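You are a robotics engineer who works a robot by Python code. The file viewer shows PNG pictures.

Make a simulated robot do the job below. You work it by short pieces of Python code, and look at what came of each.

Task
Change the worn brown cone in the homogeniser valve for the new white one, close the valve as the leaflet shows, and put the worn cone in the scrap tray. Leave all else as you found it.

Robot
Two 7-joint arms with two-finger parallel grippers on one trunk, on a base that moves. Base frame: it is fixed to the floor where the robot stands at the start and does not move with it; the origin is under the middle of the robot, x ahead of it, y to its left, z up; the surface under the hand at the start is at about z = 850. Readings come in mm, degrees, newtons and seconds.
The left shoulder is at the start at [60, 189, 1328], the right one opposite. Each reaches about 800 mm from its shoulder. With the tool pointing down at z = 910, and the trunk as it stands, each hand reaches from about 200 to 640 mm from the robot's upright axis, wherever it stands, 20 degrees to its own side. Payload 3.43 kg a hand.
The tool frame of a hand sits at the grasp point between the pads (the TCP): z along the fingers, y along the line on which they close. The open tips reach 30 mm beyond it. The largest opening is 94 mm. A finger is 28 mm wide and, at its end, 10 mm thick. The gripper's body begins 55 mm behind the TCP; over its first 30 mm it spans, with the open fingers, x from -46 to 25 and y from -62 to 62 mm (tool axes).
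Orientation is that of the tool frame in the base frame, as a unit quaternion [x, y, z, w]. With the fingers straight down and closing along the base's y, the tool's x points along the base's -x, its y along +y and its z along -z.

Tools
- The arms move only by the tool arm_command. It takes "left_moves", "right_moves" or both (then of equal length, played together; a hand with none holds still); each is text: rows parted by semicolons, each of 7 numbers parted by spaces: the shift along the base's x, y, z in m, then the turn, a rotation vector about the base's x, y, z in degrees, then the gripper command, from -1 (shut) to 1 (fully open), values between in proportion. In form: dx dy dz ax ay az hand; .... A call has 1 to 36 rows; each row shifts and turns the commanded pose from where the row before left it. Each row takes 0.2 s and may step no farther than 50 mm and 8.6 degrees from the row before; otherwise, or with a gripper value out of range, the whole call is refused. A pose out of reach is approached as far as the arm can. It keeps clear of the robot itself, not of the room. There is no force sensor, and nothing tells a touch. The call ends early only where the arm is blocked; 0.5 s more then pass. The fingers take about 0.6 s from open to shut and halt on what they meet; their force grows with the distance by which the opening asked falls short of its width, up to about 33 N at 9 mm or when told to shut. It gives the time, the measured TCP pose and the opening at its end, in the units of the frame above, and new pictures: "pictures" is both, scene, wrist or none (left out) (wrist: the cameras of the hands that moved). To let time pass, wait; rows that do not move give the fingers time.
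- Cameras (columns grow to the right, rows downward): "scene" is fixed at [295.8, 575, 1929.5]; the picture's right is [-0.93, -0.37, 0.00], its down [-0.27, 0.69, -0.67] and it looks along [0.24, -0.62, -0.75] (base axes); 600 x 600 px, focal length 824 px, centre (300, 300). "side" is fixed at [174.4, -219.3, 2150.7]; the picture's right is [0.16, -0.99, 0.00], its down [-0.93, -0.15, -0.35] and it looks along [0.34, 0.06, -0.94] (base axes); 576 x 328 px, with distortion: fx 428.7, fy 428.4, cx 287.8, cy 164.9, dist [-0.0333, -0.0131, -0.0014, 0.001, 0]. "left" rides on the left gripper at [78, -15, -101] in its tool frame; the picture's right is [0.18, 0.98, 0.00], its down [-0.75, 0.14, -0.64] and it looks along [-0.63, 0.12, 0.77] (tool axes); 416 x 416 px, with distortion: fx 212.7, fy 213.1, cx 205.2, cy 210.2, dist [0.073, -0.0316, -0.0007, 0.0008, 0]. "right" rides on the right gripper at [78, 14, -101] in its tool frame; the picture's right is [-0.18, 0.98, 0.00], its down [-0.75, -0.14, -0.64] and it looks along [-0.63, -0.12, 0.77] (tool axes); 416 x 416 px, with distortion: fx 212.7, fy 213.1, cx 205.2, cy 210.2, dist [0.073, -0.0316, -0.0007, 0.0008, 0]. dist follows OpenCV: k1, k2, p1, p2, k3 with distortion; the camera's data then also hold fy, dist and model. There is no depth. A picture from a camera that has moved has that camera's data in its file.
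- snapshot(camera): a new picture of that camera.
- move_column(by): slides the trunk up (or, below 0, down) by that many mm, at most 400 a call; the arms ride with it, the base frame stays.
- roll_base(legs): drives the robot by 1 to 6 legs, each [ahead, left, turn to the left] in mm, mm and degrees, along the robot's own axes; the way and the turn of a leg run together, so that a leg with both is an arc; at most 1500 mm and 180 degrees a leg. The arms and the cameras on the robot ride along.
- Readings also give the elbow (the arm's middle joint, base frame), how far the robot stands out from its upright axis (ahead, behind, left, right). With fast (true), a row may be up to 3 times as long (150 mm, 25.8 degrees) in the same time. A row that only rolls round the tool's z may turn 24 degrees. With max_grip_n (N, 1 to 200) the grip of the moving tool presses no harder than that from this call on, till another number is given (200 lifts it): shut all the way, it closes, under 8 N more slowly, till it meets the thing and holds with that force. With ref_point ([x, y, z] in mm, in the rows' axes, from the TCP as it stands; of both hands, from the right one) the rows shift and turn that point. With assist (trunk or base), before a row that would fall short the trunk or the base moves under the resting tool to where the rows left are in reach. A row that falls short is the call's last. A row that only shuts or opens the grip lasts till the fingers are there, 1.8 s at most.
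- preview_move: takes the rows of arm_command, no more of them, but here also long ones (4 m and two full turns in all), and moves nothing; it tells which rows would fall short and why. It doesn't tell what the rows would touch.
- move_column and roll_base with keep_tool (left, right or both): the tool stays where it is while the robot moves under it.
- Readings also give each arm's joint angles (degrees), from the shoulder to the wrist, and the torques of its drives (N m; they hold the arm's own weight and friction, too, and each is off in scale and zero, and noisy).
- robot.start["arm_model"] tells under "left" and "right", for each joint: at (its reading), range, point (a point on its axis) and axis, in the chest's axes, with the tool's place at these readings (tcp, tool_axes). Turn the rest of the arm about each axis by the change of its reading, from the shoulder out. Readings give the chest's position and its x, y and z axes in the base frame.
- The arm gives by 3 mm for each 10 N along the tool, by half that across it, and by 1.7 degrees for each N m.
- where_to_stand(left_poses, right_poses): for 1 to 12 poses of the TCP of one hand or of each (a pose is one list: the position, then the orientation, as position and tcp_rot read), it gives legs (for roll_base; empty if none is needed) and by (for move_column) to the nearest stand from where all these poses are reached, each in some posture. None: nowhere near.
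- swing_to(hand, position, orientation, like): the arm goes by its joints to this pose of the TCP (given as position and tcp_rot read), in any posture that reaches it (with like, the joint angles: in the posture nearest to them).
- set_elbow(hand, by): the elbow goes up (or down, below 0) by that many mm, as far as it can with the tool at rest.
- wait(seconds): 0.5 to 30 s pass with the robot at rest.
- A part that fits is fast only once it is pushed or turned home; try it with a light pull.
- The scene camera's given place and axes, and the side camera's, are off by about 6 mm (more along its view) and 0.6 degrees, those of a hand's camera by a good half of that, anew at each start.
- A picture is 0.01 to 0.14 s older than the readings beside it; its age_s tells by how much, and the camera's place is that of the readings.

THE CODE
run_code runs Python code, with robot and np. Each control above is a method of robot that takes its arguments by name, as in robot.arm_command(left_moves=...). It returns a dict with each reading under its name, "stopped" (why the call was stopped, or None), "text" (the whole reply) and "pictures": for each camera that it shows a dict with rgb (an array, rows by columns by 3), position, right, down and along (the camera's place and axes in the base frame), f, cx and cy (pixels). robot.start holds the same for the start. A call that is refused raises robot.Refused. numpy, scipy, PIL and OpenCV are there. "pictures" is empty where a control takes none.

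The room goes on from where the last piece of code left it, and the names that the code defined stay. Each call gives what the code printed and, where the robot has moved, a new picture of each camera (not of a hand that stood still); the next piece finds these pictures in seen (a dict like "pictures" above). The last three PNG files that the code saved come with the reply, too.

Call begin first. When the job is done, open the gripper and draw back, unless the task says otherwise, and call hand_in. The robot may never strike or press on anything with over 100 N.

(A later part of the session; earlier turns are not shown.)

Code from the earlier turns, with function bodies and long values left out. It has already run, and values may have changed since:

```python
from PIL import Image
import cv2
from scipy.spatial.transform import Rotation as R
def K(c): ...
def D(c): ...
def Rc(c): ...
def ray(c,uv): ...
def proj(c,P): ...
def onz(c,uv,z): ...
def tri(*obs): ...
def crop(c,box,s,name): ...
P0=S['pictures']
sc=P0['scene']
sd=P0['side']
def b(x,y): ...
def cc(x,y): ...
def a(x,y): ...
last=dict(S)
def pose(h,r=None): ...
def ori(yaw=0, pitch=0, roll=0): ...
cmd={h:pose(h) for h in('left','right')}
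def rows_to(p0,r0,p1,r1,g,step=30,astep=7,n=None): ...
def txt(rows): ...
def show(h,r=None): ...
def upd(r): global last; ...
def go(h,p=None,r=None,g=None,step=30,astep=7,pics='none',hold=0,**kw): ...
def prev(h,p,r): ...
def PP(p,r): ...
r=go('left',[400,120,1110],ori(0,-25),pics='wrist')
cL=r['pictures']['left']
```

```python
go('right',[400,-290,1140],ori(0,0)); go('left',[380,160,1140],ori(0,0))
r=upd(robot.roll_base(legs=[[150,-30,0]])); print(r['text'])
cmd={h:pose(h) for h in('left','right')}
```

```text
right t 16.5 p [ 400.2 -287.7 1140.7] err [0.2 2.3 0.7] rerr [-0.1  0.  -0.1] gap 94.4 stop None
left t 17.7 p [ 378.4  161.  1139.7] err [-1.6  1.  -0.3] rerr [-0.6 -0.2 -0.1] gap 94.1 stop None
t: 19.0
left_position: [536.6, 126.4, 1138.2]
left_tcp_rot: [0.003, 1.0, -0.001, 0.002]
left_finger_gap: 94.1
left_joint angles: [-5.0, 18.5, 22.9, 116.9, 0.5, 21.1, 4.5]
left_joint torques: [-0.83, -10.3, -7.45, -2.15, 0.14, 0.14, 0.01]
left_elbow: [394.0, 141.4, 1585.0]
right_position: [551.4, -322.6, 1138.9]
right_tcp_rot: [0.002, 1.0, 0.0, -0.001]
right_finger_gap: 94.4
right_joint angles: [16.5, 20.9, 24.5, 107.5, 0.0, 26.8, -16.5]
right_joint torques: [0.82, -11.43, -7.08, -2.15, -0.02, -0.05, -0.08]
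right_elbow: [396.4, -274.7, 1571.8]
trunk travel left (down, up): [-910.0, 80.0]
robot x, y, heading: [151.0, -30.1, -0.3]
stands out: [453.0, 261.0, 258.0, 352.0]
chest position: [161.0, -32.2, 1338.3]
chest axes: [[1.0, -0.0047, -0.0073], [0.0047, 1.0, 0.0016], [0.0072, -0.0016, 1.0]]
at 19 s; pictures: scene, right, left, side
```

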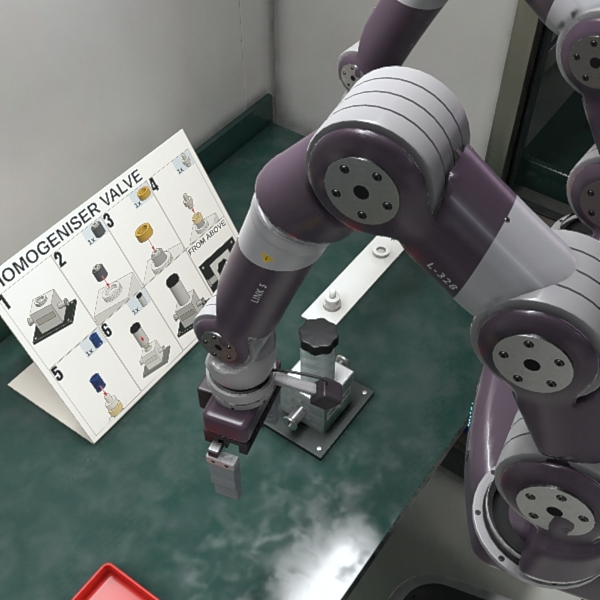

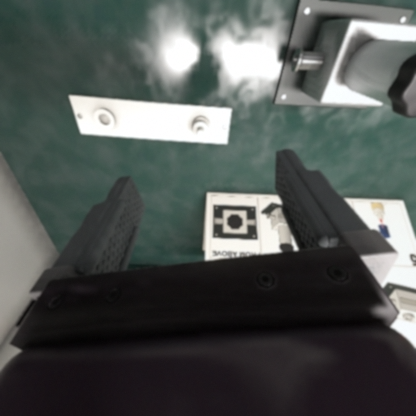

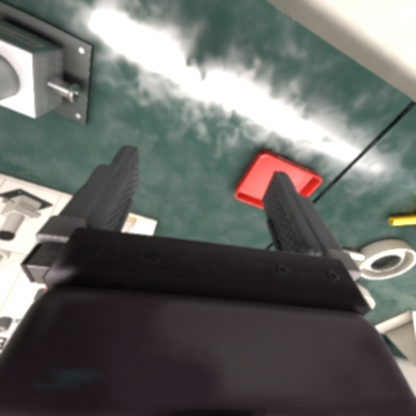

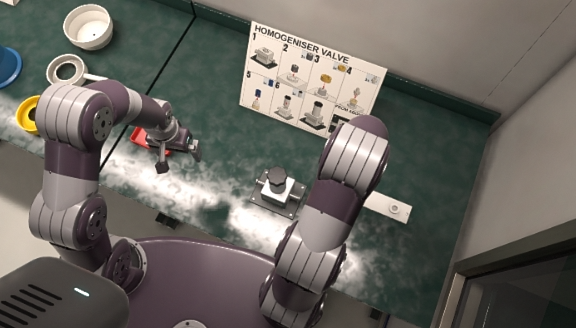

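```python
V=[]
def snap(h):
    r=upd(robot.snapshot(camera=h)); c=dict(r['pictures'][h]); 
    if h in('left','right'): c['tcp'],c['rot']=pose(h,r)
    c['cam']=h; V.append(c); return c
def look(h):
    robot.wait(seconds=0.5); return snap(h)
cmd['right']=(cmd['right'][0],cmd['right'][1])
for yaw in(-14,-74,46,106):
    go('right',[546,-127,1090],ori(yaw)) if yaw!=-14 else (go('right',[546,-127,1139],ori(yaw)),go('right',[546,-127,1090],ori(yaw)))
    if yaw==46: 
        look('right'); break
    look('right')
print(last['text'])
Image.fromarray(np.vstack([np.hstack([V[0]['rgb'][:280],V[1]['rgb'][:280]]),np.hstack([V[2]['rgb'][:280],V[2]['rgb'][:280]*0])])).resize((1664,1120),Image.BICUBIC).save('a.png')
```

```text
right t 21.0 p [ 542.9 -125.2 1140.2] err [-3.1  1.8  1.2] rerr [-0.1  0.1 -0. ] gap 94.4 stop None
right t 22.5 p [ 548.3 -124.8 1089.9] err [ 2.3  2.2 -0.1] rerr [ 0.   0.1 -0. ] gap 94.4 stop None
Traceback (most recent call last):
  File "code11", line 14, in <module>
    look('right')
    ~~~~^^^^^^^^^
  File "code11", line 8, in look
    robot.wait(seconds=0.5); return snap(h)
                                    ~~~~^^^
  File "code11", line 5, in snap
    if h in('left','right'): c['tcp'],c['rot']=pose(h,r)
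                                               ~~~~^^^^^
  File "code3", line 5, in pose
    return np.array(r[h+'_position'],float),R.from_quat(r[h+'_tcp_rot'])
                    ~^^^^^^^^^^^^^^^
KeyError: 'right_position'
at 23 s; pictures: scene, right, side
```

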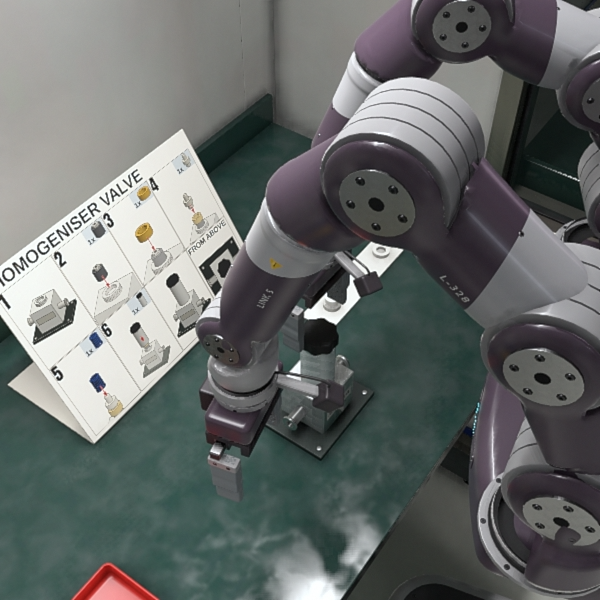

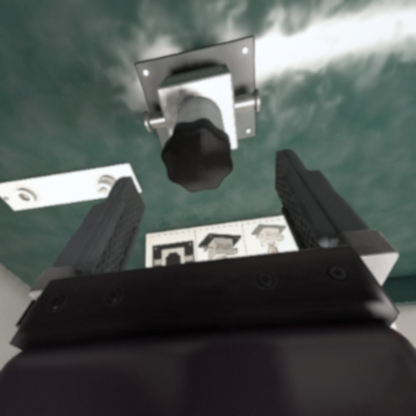

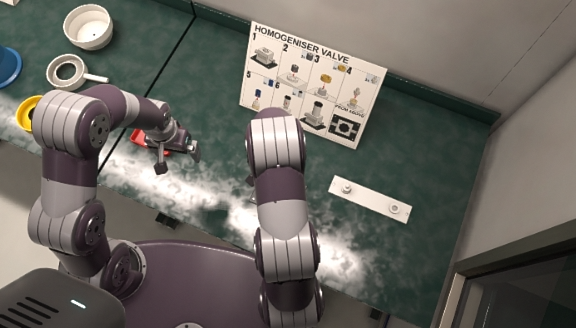

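```python
def look(h,w=0.5):
    upd(robot.wait(seconds=w))
    r=robot.snapshot(camera=h); c=dict(r['pictures'][h]); 
    if h in('left','right'): c['tcp'],c['rot']=pose(h,last)
    c['cam']=h; V.append(c); return c
V=[]
look('right'); show('right')
for yaw in(-74,-134,46,106):
    go('right',[546,-127,1090],ori(yaw)) if yaw!=46 else (go('right',None,ori(-14)),go('right',None,ori(yaw)))
    look('right'); show('right')
    if yaw==46: break
print(last['text'])
def sheet(cs,name,box=(0,0,416,280),s=2,nc=2):
    ims=[c['rgb'][box[1]:box[3],box[0]:box[2]] for c in cs]
    while len(ims)%nc: ims.append(ims[0]*0)
    A=np.vstack([np.hstack(ims[i:i+nc]) for i in range(0,len(ims),nc)])
    Image.fromarray(A).resize((A.shape[1]*s,A.shape[0]*s),Image.BICUBIC).save(name)
sheet(V,'a.png',(100,0,320,220),3)
```

```text
right t 23.5 p [ 548.  -124.8 1090. ] err [2.  2.2 0. ] rerr [ 0.   0.1 -0. ] gap 94.4 stop None
right t 26.3 p [ 543.8 -125.2 1090.3] err [-2.2  1.8  0.3] rerr [-0.   0.3 -0.1] gap 94.4 stop None
right t 26.8 p [ 544.1 -125.2 1090.3] err [-1.9  1.8  0.3] rerr [-0.   0.3 -0.1] gap 94.4 stop None
right t 29.0 p [ 542.6 -126.5 1091. ] err [-3.4  0.5  1. ] rerr [ 0.   0.5 -0.5] gap 94.4 stop None
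right t 29.5 p [ 543.3 -124.8 1090.8] err [-2.7  2.2  0.8] rerr [-0.   0.4 -0.3] gap 94.4 stop None
right t 33.6 p [ 543.5 -124.4 1090.3] err [-2.5  2.6  0.3] rerr [-0.1  0.  -0.1] gap 94.4 stop None
right t 35.8 p [ 544.9 -125.3 1091.8] err [-1.1  1.7  1.8] rerr [0.3 0.1 0.3] gap 94.4 stop None
right t 36.3 p [ 545.  -125.3 1091.9] err [-1.   1.7  1.9] rerr [0.1 0.  0.1] gap 94.4 stop None
t: 36.3
left_position: [532.3, 128.4, 1138.8]
left_tcp_rot: [0.002, 1.0, -0.002, 0.003]
left_finger_gap: 94.1
left_joint angles: [-5.0, 18.2, 22.1, 116.5, 0.6, 22.7, 4.4]
left_joint torques: [-0.58, -9.21, -7.73, -2.73, 0.13, 0.12, 0.0]
left_elbow: [389.7, 143.2, 1580.5]
right_position: [545.0, -125.3, 1091.9]
right_tcp_rot: [-0.391, 0.92, 0.001, 0.0]
right_finger_gap: 94.4
right_joint angles: [-15.9, 24.7, 30.3, 104.0, 0.4, 21.0, -30.8]
right_joint torques: [0.27, -10.86, -7.33, -2.58, -0.09, -0.12, 0.0]
right_elbow: [419.4, -161.1, 1537.8]
trunk travel left (down, up): [-902.0, 88.0]
robot x, y, heading: [151.0, -30.1, -0.3]
stands out: [449.0, 261.0, 260.0, 270.0]
chest position: [153.1, -31.3, 1329.6]
chest axes: [[1.0, -0.0047, -0.0015], [0.0047, 1.0, -0.0002], [0.0015, 0.0002, 1.0]]
at 36 s; pictures: scene, right, side, a.png
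```

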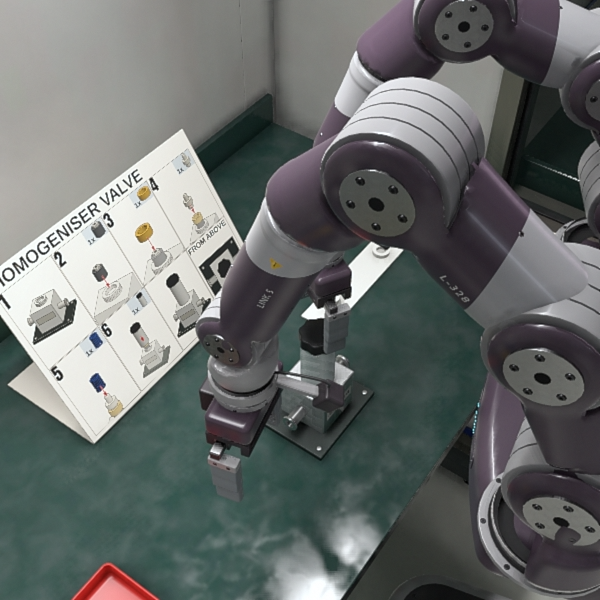

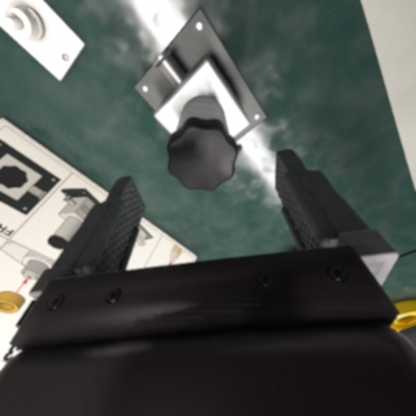

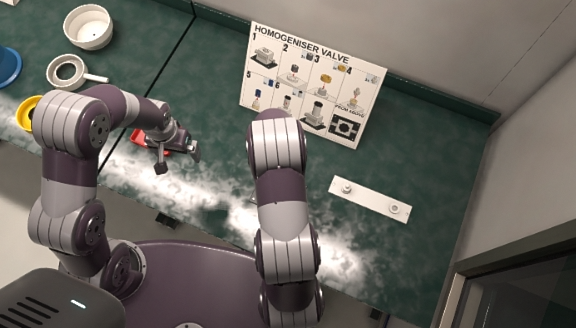

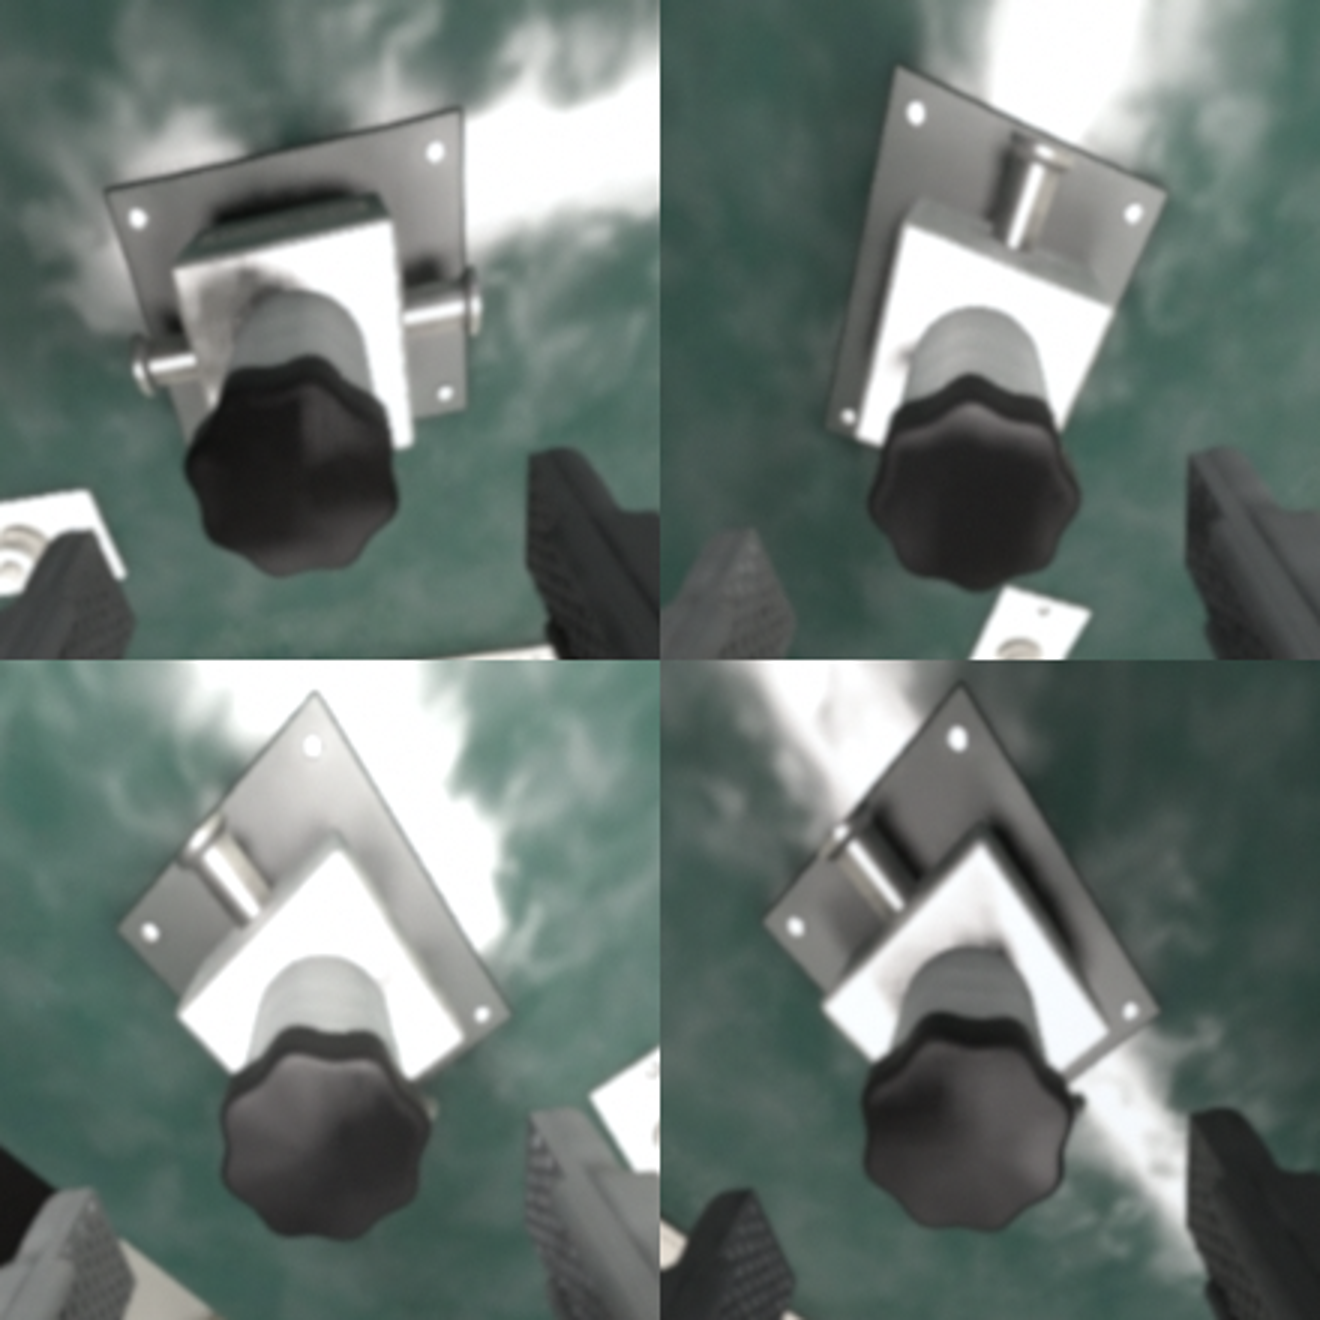

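```python
from scipy.optimize import least_squares
def sh(i,x,y): return ((x-660*(i%2)+.5)/3-.5+100,(y-660*(i//2)+.5)/3-.5)
raw={0:dict(bFR=(138,218),bFL=(435,152),bBL=(445,394),kFR=(174,268),kFL=(391,220),kBL=(413,444)),
1:dict(bFL=(916,112),bBL=(1133,213),bFR=(848,416),kFL=(906,224),kBL=(1112,306),kFR=(857,439)),
2:dict(bBL=(312,746),bFL=(150,931),bBR=(482,1014),kBL=(338,848),kFL=(179,1015),kBR=(463,1038)),
3:dict(bFR=(957,738),bBR=(795,926),bFL=(1130,1011),kFR=(982,840),kBR=(823,1005),kFL=(1107,1030))}
def cen(c,uv,r=3):
    g=c['rgb'].astype(float).mean(2); u,v=uv
    for _ in range(2):
        x,y=int(round(u)),int(round(v)); w=g[y-r:y+r+1,x-r:x+r+1]; w=np.clip(w-(w.max()+np.median(w))/2,0,None)
        yy,xx=np.mgrid[y-r:y+r+1,x-r:x+r+1]; u,v=(w*xx).sum()/w.sum(),(w*yy).sum()/w.sum()
    return u,v
OBS=[]
for i,d in raw.items():
    for n,xy in d.items():
        uv=sh(i,*xy)
        if n[0]=='b': uv=cen(V[i],uv)
        OBS.append((V[i],n,np.array(uv),0.4 if n[0]=='b' else 0.7))
CAL={'right':np.zeros(6),'left':np.zeros(6),'scene':np.zeros(6),'side':np.zeros(6)}
def cal(c,x=None):
    x=CAL[c['cam']] if x is None else x
    M=Rc(c); U,_,Vt=np.linalg.svd(M); M=U@Vt
    d=dict(c); d['position']=np.array(c['position'])+M.T@x[:3]
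    M2=R.from_rotvec(x[3:],degrees=True).as_matrix()@M
    d['right'],d['down'],d['along']=M2; return d
def bundle(OBS,cams):
    names=sorted({o[1] for o in OBS})
    X0=np.array([tri(*[(cal(o[0]),o[2]) for o in OBS if o[1]==n])[0] for n in names])
    nc=6*len(cams)
    def f(x):
        C={k:x[6*i:6*i+6] for i,k in enumerate(cams)}; X=dict(zip(names,x[nc:].reshape(-1,3)))
        e=[(proj(cal(c,C.get(c['cam'])),X[n])[0]-uv)/s for c,n,uv,s in OBS]
        pr=[C[k]/(np.array([2.5]*3+[.3]*3)*(1 if k in('left','right') else 2)) for k in cams]
        return np.concatenate(e+pr)
    s=least_squares(f,np.r_[np.zeros(nc),X0.ravel()],loss='soft_l1')
    for i,k in enumerate(cams): CAL[k]=s.x[6*i:6*i+6]; print(k,np.round(CAL[k],2).tolist())
    print('rms',np.sqrt(np.mean(s.fun[:2*len(OBS)]**2)))
    return dict(zip(names,s.x[nc:].reshape(-1,3)))
for n in sorted({o[1] for o in OBS}): print(n,tri(*[(o[0],o[2]) for o in OBS if o[1]==n]))
X=bundle(OBS,['right'])
for n in X: print(n,X[n])
print(np.mean([X[n] for n in X if n[0]=='b'],0),np.mean([X[n] for n in X if n[0]=='k'],0))
```

```text
bBL (array([601.9, -81. , 878.6]), array([0.7, 0.9, 0.6]))
bBR (array([ 572.1, -197.4,  878.3]), array([0.2, 0.2]))
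bFL (array([513.3, -57.9, 878.8]), array([0.7, 1. , 0.9, 0.7]))
bFR (array([ 482.9, -174.5,  880.2]), array([0.6, 0.7, 0.4]))
kBL (array([ 588.1, -100.5,  945.7]), array([1. , 1.4, 0.6]))
kBR (array([ 569.6, -173.1,  944.6]), array([0.3, 0.3]))
kFL (array([515.6, -83. , 945.1]), array([0.4, 0.7, 0.8, 0.9]))
kFR (array([ 497.2, -154.2,  948.8]), array([0.7, 0.5, 0.3]))
right [0.57, -0.06, -0.17, -0.11, 0.0, 0.02]
rms 0.6938942948960135
bBL [603.  -80.5 875. ]
bBR [ 572.4 -198.   875.2]
bFL [513.1 -57.2 875.7]
bFR [ 482.5 -174.6  877.4]
kBL [ 589.  -100.3  943.1]
kBR [ 569.8 -173.4  942.5]
kFL [515.5 -82.5 943.1]
kFR [ 496.9 -154.3  946.2]
[ 542.8 -127.6  875.8] [ 542.8 -127.6  943.7]
at 36 s; pictures: none, as the robot has not moved
```

```python
go('right',None,ori(-14))
n0=len(V)
for p,o in [([600,-60,1150],ori(-14)),([470,-130,1090],ori(-14)),([560,-250,1090],ori(-14)),([590,-336,1000],ori(-14)),([590,-420,1000],ori(-14))]:
    go('right',p,o); look('right')
sheet(V[n0:n0+3],'a.png',(0,0,416,240),2)
sheet(V[n0+3:],'b.png',(0,0,416,240),3,1)
```

```text
right t 38.4 p [ 543.1 -124.9 1090.9] err [-2.9  2.1  0.9] rerr [-0.1  0.1 -0.1] gap 94.4 stop None
right t 39.7 p [ 597.2  -57.3 1153. ] err [-2.8  2.7  3. ] rerr [-0.1  0.1 -0. ] gap 94.4 stop None
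right t 41.9 p [ 467.3 -129.1 1091.8] err [-2.7  0.9  1.8] rerr [ 0.1 -0.   0.1] gap 94.4 stop None
right t 43.9 p [ 559.  -249.9 1093.5] err [-1.   0.1  3.5] rerr [0.1 0.1 0.1] gap 94.4 stop None
right t 46.4 p [ 588.  -335.1 1002.5] err [-2.   0.9  2.5] rerr [0.1 0.1 0.1] gap 94.4 stop None
right t 48.0 p [ 586.4 -416.3 1001.1] err [-3.6  3.7  1.1] rerr [0.1 0.1 0.1] gap 94.4 stop None
at 49 s; pictures: scene, right, side, a.png, b.png
```

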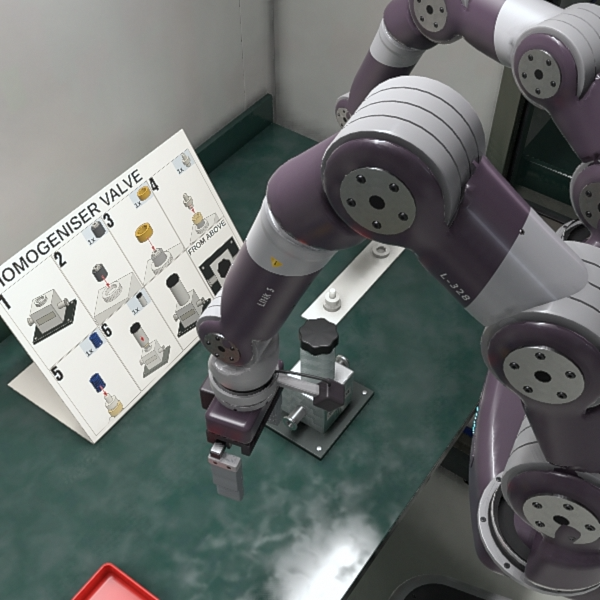

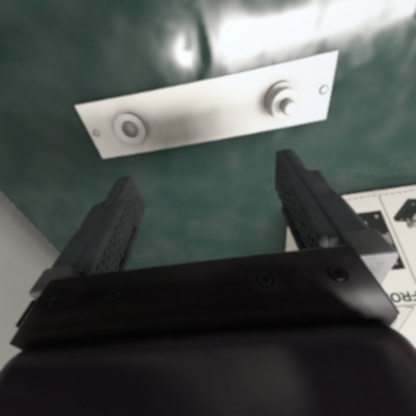

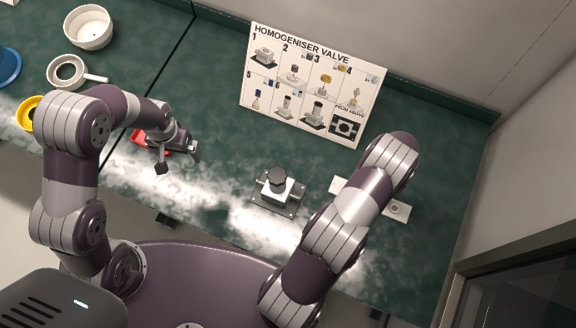

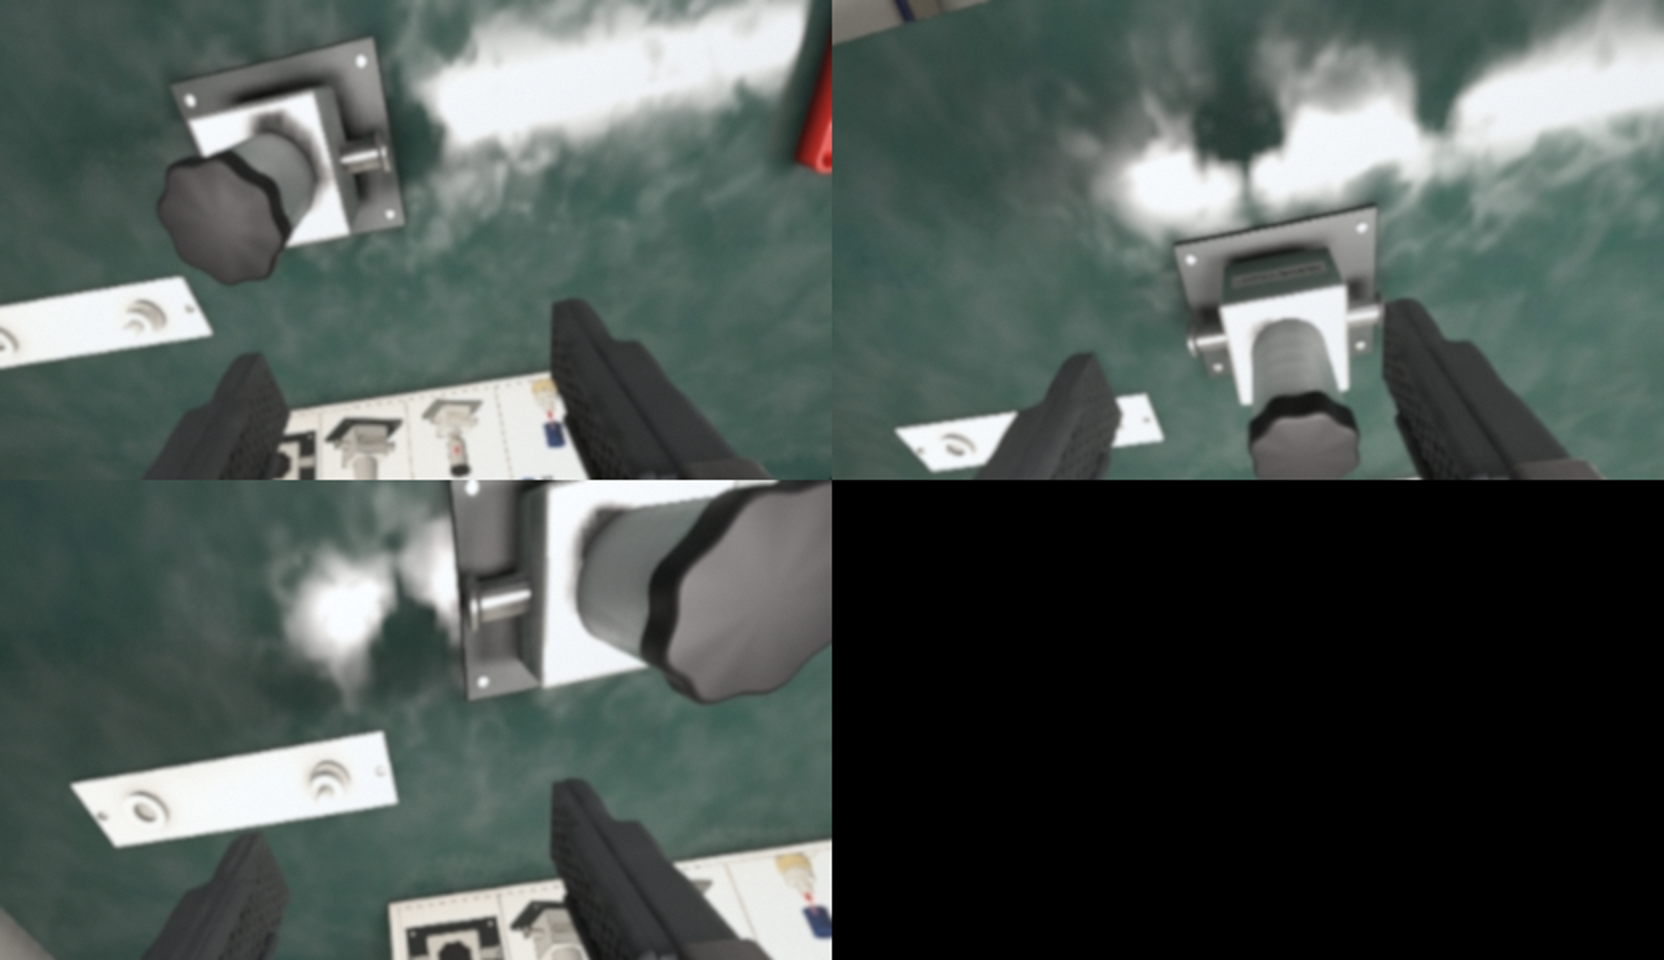

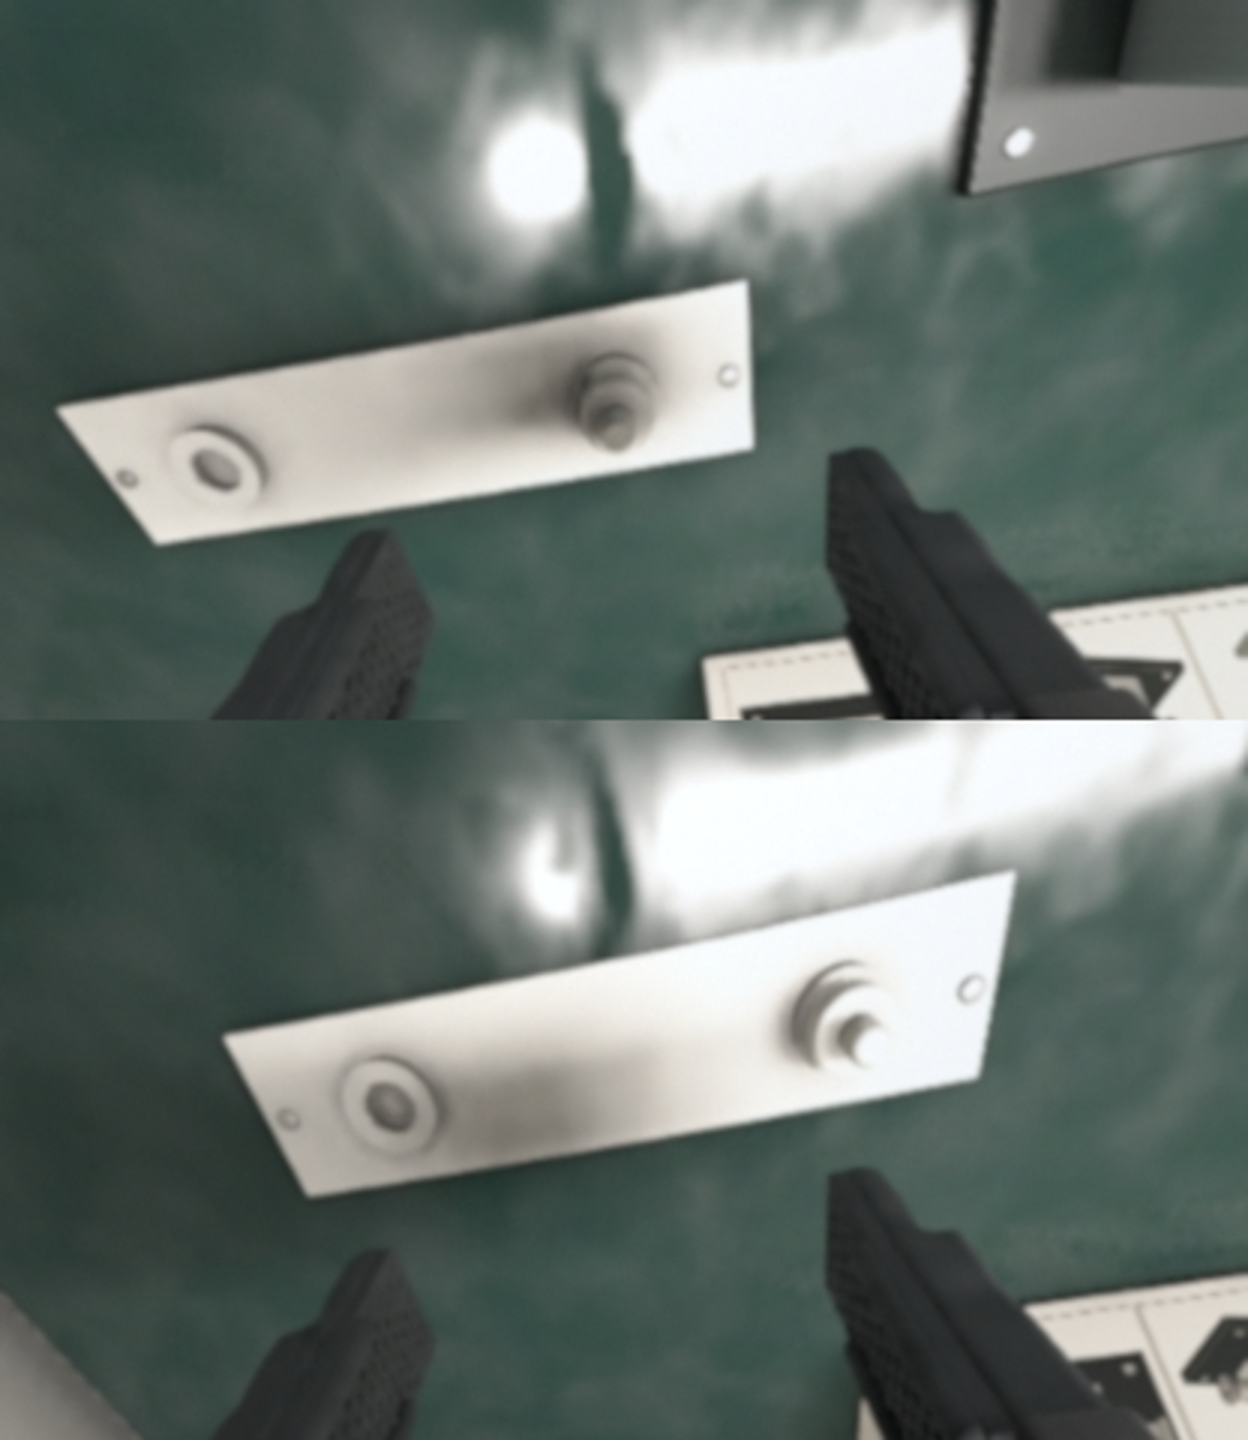

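```python
def s2(i,x,y): return ((x-832*(i%2)+.5)/2-.5,(y-480*(i//2)+.5)/2-.5)
def s3(i,x,y): return ((x+.5)/3-.5,(y-720*i+.5)/3-.5)
new={4:dict(bFR=(190,100),bFL=(361,61),bBL=(390,214),kFL=(315,90),kBL=(349,234),sFL=(182,277),sBL=(213,334)),
5:dict(bFR=(1190,260),bFL=(1361,227),bBL=(1360,345),bBR=(1217,367),kFR=(1220,304),kFL=(1345,285),sFL=(1146,394),sBL=(1164,440),sFR=(895,428),sBR=(931,472)),
6:dict(bBR=(483,681),kBR=(543,687),sFL=(383,732),sBL=(398,802),sFR=(71,784),sBR=(116,847))}
for i,d in new.items():
    for n,xy in d.items():
        uv=s2(i-4,*xy)
        if n[0]=='b': uv=cen(V[i],uv)
        OBS.append((V[i],n,np.array(uv),0.4 if n[0]=='b' else 0.7))
new={7:dict(bBR=(1019,142),sFL=(747,279),sBL=(754,449),sFR=(55,409),sBR=(157,546)),8:dict(sFL=(1016,870),sBL=(979,1078),sFR=(222,1036),sBR=(308,1197))}
for i,d in new.items():
    for n,xy in d.items():
        OBS.append((V[i],n,np.array(s3(i-7,*xy)),0.5))
X=bundle(OBS,['right'])
for n in X: print(n,X[n])
print(np.mean([X[n] for n in X if n[0]=='b'],0),np.mean([X[n] for n in X if n[0]=='k'],0))
sc['cam']='scene';sd['cam']='side'
O2=[(sc,n,np.array(uv),.5) for n,uv in dict(bBL=b(139,986),bFL=b(395,1142),kFL=b(424,930),kBL=b(205,805),sBL=b(305,481),sBR=b(708,54),sFR=b(845,120)).items()]
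O2+=[(sd,n,np.array(uv),.5) for n,uv in dict(bBL=cc(279,973),bFL=cc(201,1133),bFR=cc(425,1228),bBR=cc(496,1065),kFL=cc(247,1100),kFR=cc(388,1155),kBR=cc(449,1015),sBL=cc(691,990),sBR=cc(1153,1180),sFR=cc(1119,1283),sFL=cc(647,1087)).items()]
X=bundle(OBS+O2,['right','scene','side'])
for n in X: print(n,X[n])
print(np.mean([X[n] for n in X if n[0]=='b'],0),np.mean([X[n] for n in X if n[0]=='k'],0))
```

```text
right [1.77, -2.19, -1.9, -0.1, 0.25, 0.04]
rms 0.7490489601370555
bBL [605.  -79.1 864.3]
bBR [ 573.4 -200.6  864.4]
bFL [512.  -54.8 864.8]
bFR [ 480.3 -176.4  865.4]
kBL [590.5 -99.8 933.9]
kBR [ 570.6 -174.6  934.9]
kFL [514.6 -80.7 934.3]
kFR [ 495.2 -155.3  935.3]
sBL [ 633.4 -295.6  858. ]
sBR [ 566.9 -542.9  865.1]
sFL [ 575.5 -280.9  857.2]
sFR [ 509.8 -530.1  861.6]
[ 542.7 -127.7  864.7] [ 542.7 -127.6  934.6]
right [1.58, -0.95, -1.94, -0.26, 0.19, 0.09]
scene [-0.78, 1.92, 2.19, -0.43, -0.15, -0.21]
side [-1.07, 0.91, -1.14, 0.12, -0.02, 0.12]
rms 0.7292556415277466
bBL [605.  -79.  864.2]
bBR [ 573.5 -200.6  864.8]
bFL [512.  -54.7 864.7]
bFR [ 480.3 -176.5  865.9]
kBL [590.2 -99.6 937. ]
kBR [ 570.7 -174.5  936.3]
kFL [514.4 -81.  936.1]
kFR [ 495.4 -155.3  936.9]
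sBL [ 633.8 -295.4  857.7]
sBR [ 567.5 -544.   864.2]
sFL [ 575.7 -280.8  857.5]
sFR [ 510.2 -531.1  861. ]
[ 542.7 -127.7  864.9] [ 542.7 -127.6  936.6]
at 49 s; pictures: none, as the robot has not moved
```

```python
AX=np.array([542.7,-127.7])
def rect(c,ctr,z,half=40,s=6,grid=10):
    n=int(2*half*s); t=(np.arange(n)+.5)/s-half
    # picture up = +x, picture left = +y
    Xg,Yg=np.meshgrid(ctr[0]-t,ctr[1]-t,indexing='ij')
    uv=proj(cal(c),np.c_[Xg.ravel(),Yg.ravel(),np.full(n*n,z)]).reshape(n,n,2).astype(np.float32)
    im=cv2.remap(c['rgb'],uv[...,0],uv[...,1],cv2.INTER_CUBIC)
    return im
def gam(im,g=.6): return (255*(im/255.)**g).astype(np.uint8)
def circ(im,rads,s=6,col=(255,0,0)):
    im=np.ascontiguousarray(im); n=im.shape[0]
    for r_ in rads: cv2.circle(im,(n//2,n//2),int(round(r_*s)),col,1)
    cv2.drawMarker(im,(n//2,n//2),col,0,10,1); return im
rows=[]
for z in(1036,1041,1046):
    rows.append(np.hstack([circ(gam(rect(V[i],AX,z,36,5)),[27],5) for i in(0,2,3,4)]))
Image.fromarray(np.vstack(rows)).save('a.png')
```

```text
at 49 s; pictures: a.png
```

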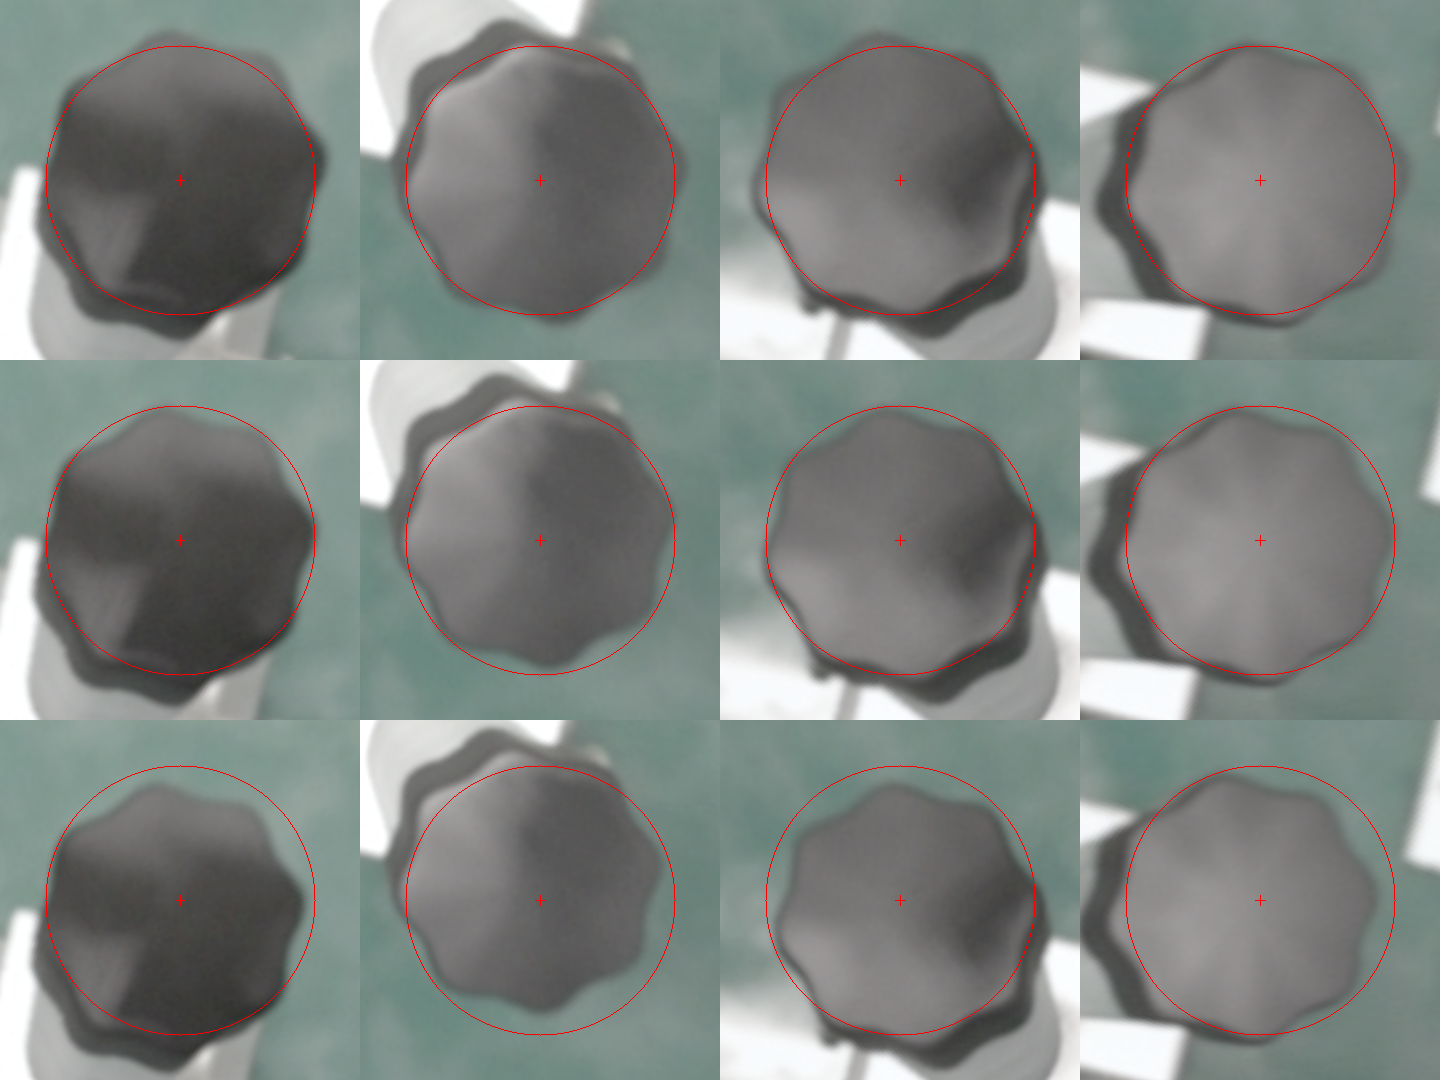

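```python
CAMT={'left':np.array([78,-15,-101.]),'right':np.array([78,14,-101.])}
def viewer(yaw,pitch,dist,z,ctr=AX,h='left'):
    o=ori(yaw,pitch); u=np.array([np.cos(np.radians(yaw)),np.sin(np.radians(yaw))])
    cam=np.r_[ctr-dist*u,z]; return cam-o.apply(CAMT[h]),o
for yaw in(-100,-80,-60):
    p,o=viewer(yaw,45,240,1010); print(yaw,p); prev('left',p,o)
```

```text
-100 [577.2 -18.6 993.7]
every row is in reach
-80 [537.8 -13.4 993.7]
every row is in reach
-60 [499.  -22.  993.7]
left hand would fall short: row 4 (row 4: joint 3, 7 at its end (1 is at the shoulder); short by 15.0 mm and 5.0 degrees; another posture of the arm reaches the last pose; with assist the robot looks for a place from which the rows are in reach)
at 49 s; pictures: scene, side
```

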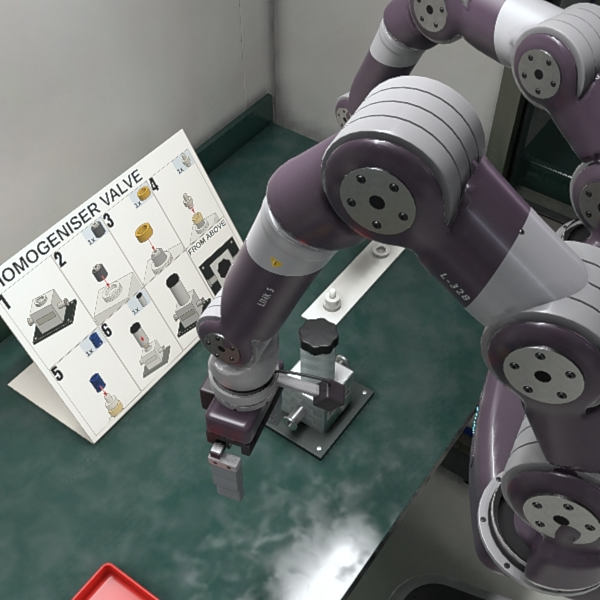

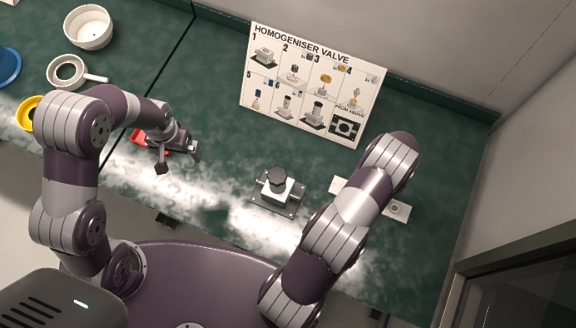

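```python
p,o=viewer(-100,45,240,1010)
go('left',[570,80,1100],o); go('left',p,o)
cl0=look('left'); print(last['text'])
def up(c,name,box=(0,0,416,280),s=3,g=1):
    im=Image.fromarray(gam(c['rgb'],g)).crop(box).rotate(180); im.resize((im.width*s,im.height*s),Image.BICUBIC).save(name)
up(cl0,'a.png')
```

```text
left t 52.9 p [ 565.5   82.2 1100.7] err [-4.5  2.2  0.7] rerr [0.1 0.3 0.1] gap 94.1 stop None
left t 54.4 p [573.8 -14.4 994.5] err [-3.4  4.2  0.8] rerr [ 0.1  0.3 -0.2] gap 94.1 stop None
t: 54.9
left_position: [572.6, -15.1, 994.3]
left_tcp_rot: [0.707, 0.596, -0.293, 0.244]
left_finger_gap: 94.1
left_joint angles: [-4.2, 50.8, 49.0, 63.4, 69.0, 48.9, -157.4]
left_joint torques: [-0.69, -13.59, -7.96, -1.93, 0.41, 0.79, -0.02]
left_elbow: [484.4, 135.8, 1387.5]
right_position: [586.6, -416.4, 1001.0]
right_tcp_rot: [0.121, 0.993, 0.001, -0.001]
right_finger_gap: 94.4
right_joint angles: [27.6, 51.4, 28.0, 78.2, -0.1, 22.3, -13.8]
right_joint torques: [0.44, -14.76, -8.16, -2.36, -0.01, -0.11, -0.05]
right_elbow: [466.2, -353.2, 1446.0]
trunk travel left (down, up): [-923.0, 67.0]
robot x, y, heading: [151.0, -30.1, -0.3]
stands out: [499.0, 261.0, 258.0, 449.0]
chest position: [155.1, -30.2, 1350.0]
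chest axes: [[1.0, -0.0048, -0.0022], [0.0048, 1.0, 0.001], [0.0022, -0.001, 1.0]]
at 55 s; pictures: scene, left, side, a.png
```

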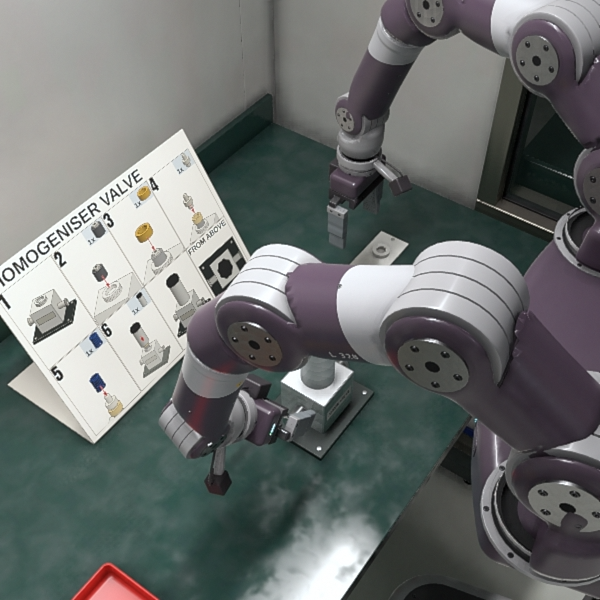

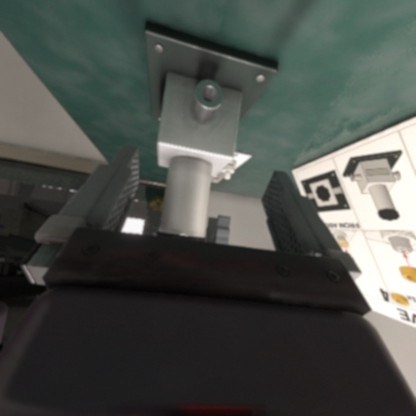

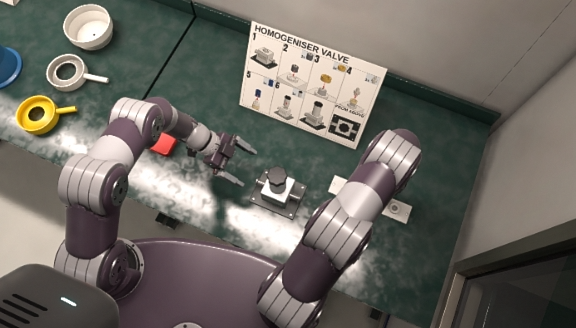

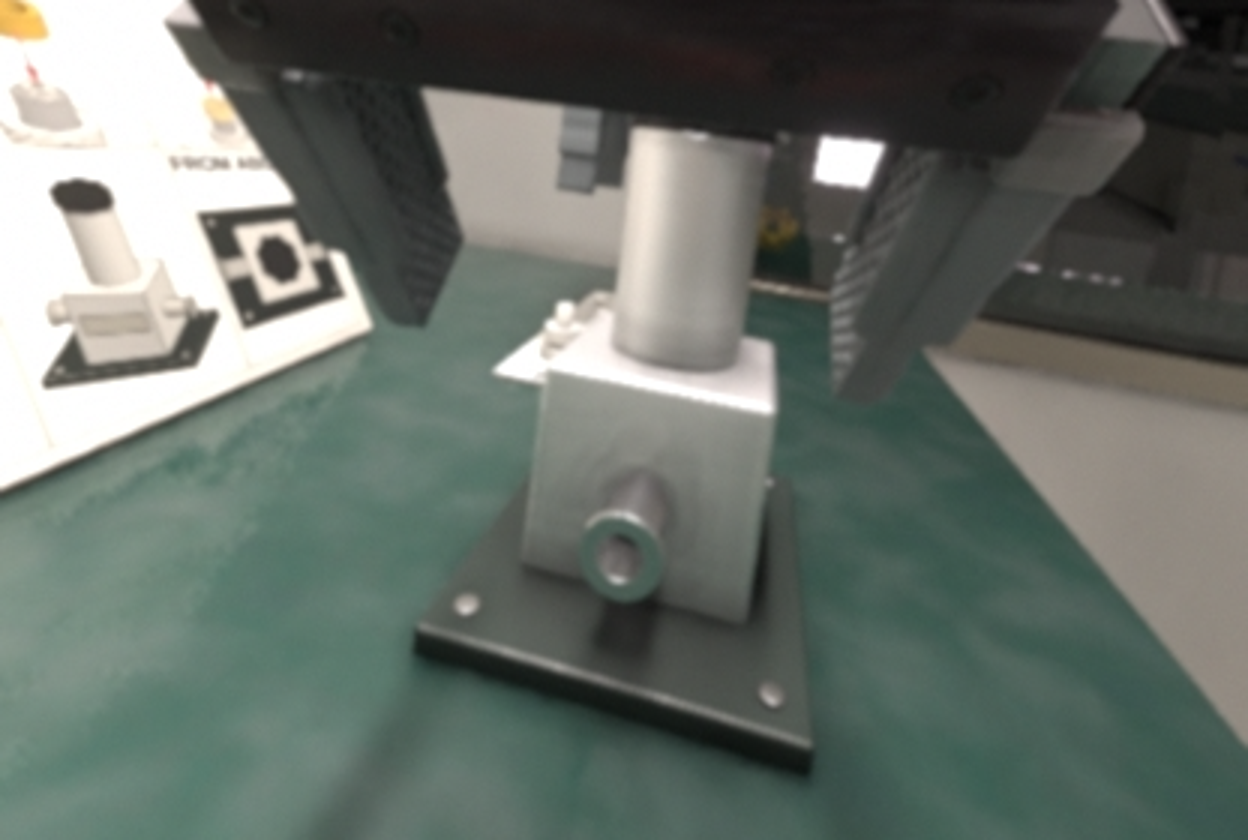

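```python
def u3(x,y,box=(0,0,416,280),s=3): return np.array([box[2]-(x+.5)/s-.5,box[3]-(y+.5)/s-.5])
OL=[(cl0,n,u3(*xy),.6) for n,xy in dict(bBL=(467,603),bFL=(771,693),kBL=(547,367),kFL=(776,413),kFR=(774,343),bFR=(768,483),sBL=(494,373)).items()]
p,o=viewer(-100,50,235,1035); go('left',p,o)
cl1=look('left')
for c,n,uv,s in OL: print(n,proj(cal(c),X[n])[0]-uv)
X=bundle(OBS+O2+OL,['right','scene','side','left'])
for n in X: print(n,X[n])
from PIL import ImageDraw
def elev(c,ctr,z0,z1,half=45,s=6,g=1,grid=True):
    cc_=cal(c); d=np.array(ctr[:2])-cc_['position'][:2]; d/=np.linalg.norm(d); rt=np.array([d[1],-d[0]])
    t=(np.arange(int(2*half*s))+.5)/s-half; z=z1-(np.arange(int((z1-z0)*s))+.5)/s
    Z,T=np.meshgrid(z,t,indexing='ij')
    P=np.c_[ctr[0]+T.ravel()*rt[0],ctr[1]+T.ravel()*rt[1],Z.ravel()]
    uv=proj(cc_,P).reshape(*Z.shape,2).astype(np.float32)
    im=Image.fromarray(gam(cv2.remap(c['rgb'],uv[...,0],uv[...,1],cv2.INTER_CUBIC),g)); dr=ImageDraw.Draw(im)
    if grid:
        for zz in range(int(np.ceil(z0/10)*10),int(z1),10):
            y=(z1-zz)*s; dr.line([(0,y),(12,y)],fill='red'); dr.line([(half*s-4,y),(half*s+4,y)],fill='red'); dr.line([(half*s,y-4),(half*s,y+4)],fill='red'); dr.text((14,y-5),str(zz),fill='red')
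        for tt in range(-int(half//10*10),int(half)+1,10):
            x=(tt+half)*s; dr.line([(x,0),(x,10)],fill='red'); dr.text((x-6,12),str(tt),fill='red')
        dr.text((40,30),'%s right=(%.2f,%.2f)'%(c['cam'],*rt),fill='yellow')
    return np.array(im)
def save(ims,name='a.png'):
    H=max(i.shape[0] for i in ims)
    Image.fromarray(np.hstack([np.pad(i,((0,H-i.shape[0]),(0,4),(0,0))) for i in ims])).save(name)
save([elev(cl0,AX,900,1070),elev(cl1,AX,900,1070)])
```

```text
left t 56.3 p [ 569.7  -21.2 1031.7] err [-6.4  3.2  1.9] rerr [0.4 0.2 0.2] gap 94.1 stop None
bBL [1.1 1. ]
bFL [-3.1 -0.4]
kBL [-0.3  4.8]
kFL [-2.2  3. ]
kFR [-1.4  2.2]
bFR [-2.3  3.1]
sBL [0.7 2.9]
right [1.31, -2.49, -0.17, -0.25, 0.15, 0.06]
scene [-0.92, 1.96, 3.34, -0.37, -0.15, -0.2]
side [-0.9, 1.0, -0.21, 0.14, -0.01, 0.1]
left [-0.63, 2.27, -7.45, 0.27, -0.03, 0.04]
rms 0.7280701372488861
bBL [605.  -79.  862.1]
bBR [ 573.5 -200.6  862.4]
bFL [512.  -54.8 862.9]
bFR [ 480.4 -176.7  862.5]
kBL [590.4 -99.8 933.6]
kBR [ 570.7 -174.5  934. ]
kFL [514.3 -81.  934.2]
kFR [ 495.2 -155.2  936.2]
sBL [ 633.8 -295.4  855.1]
sBR [ 567.5 -544.3  861.4]
sFL [ 575.7 -280.8  855.1]
sFR [ 510.2 -531.4  858.2]
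at 57 s; pictures: scene, left, side, a.png
```

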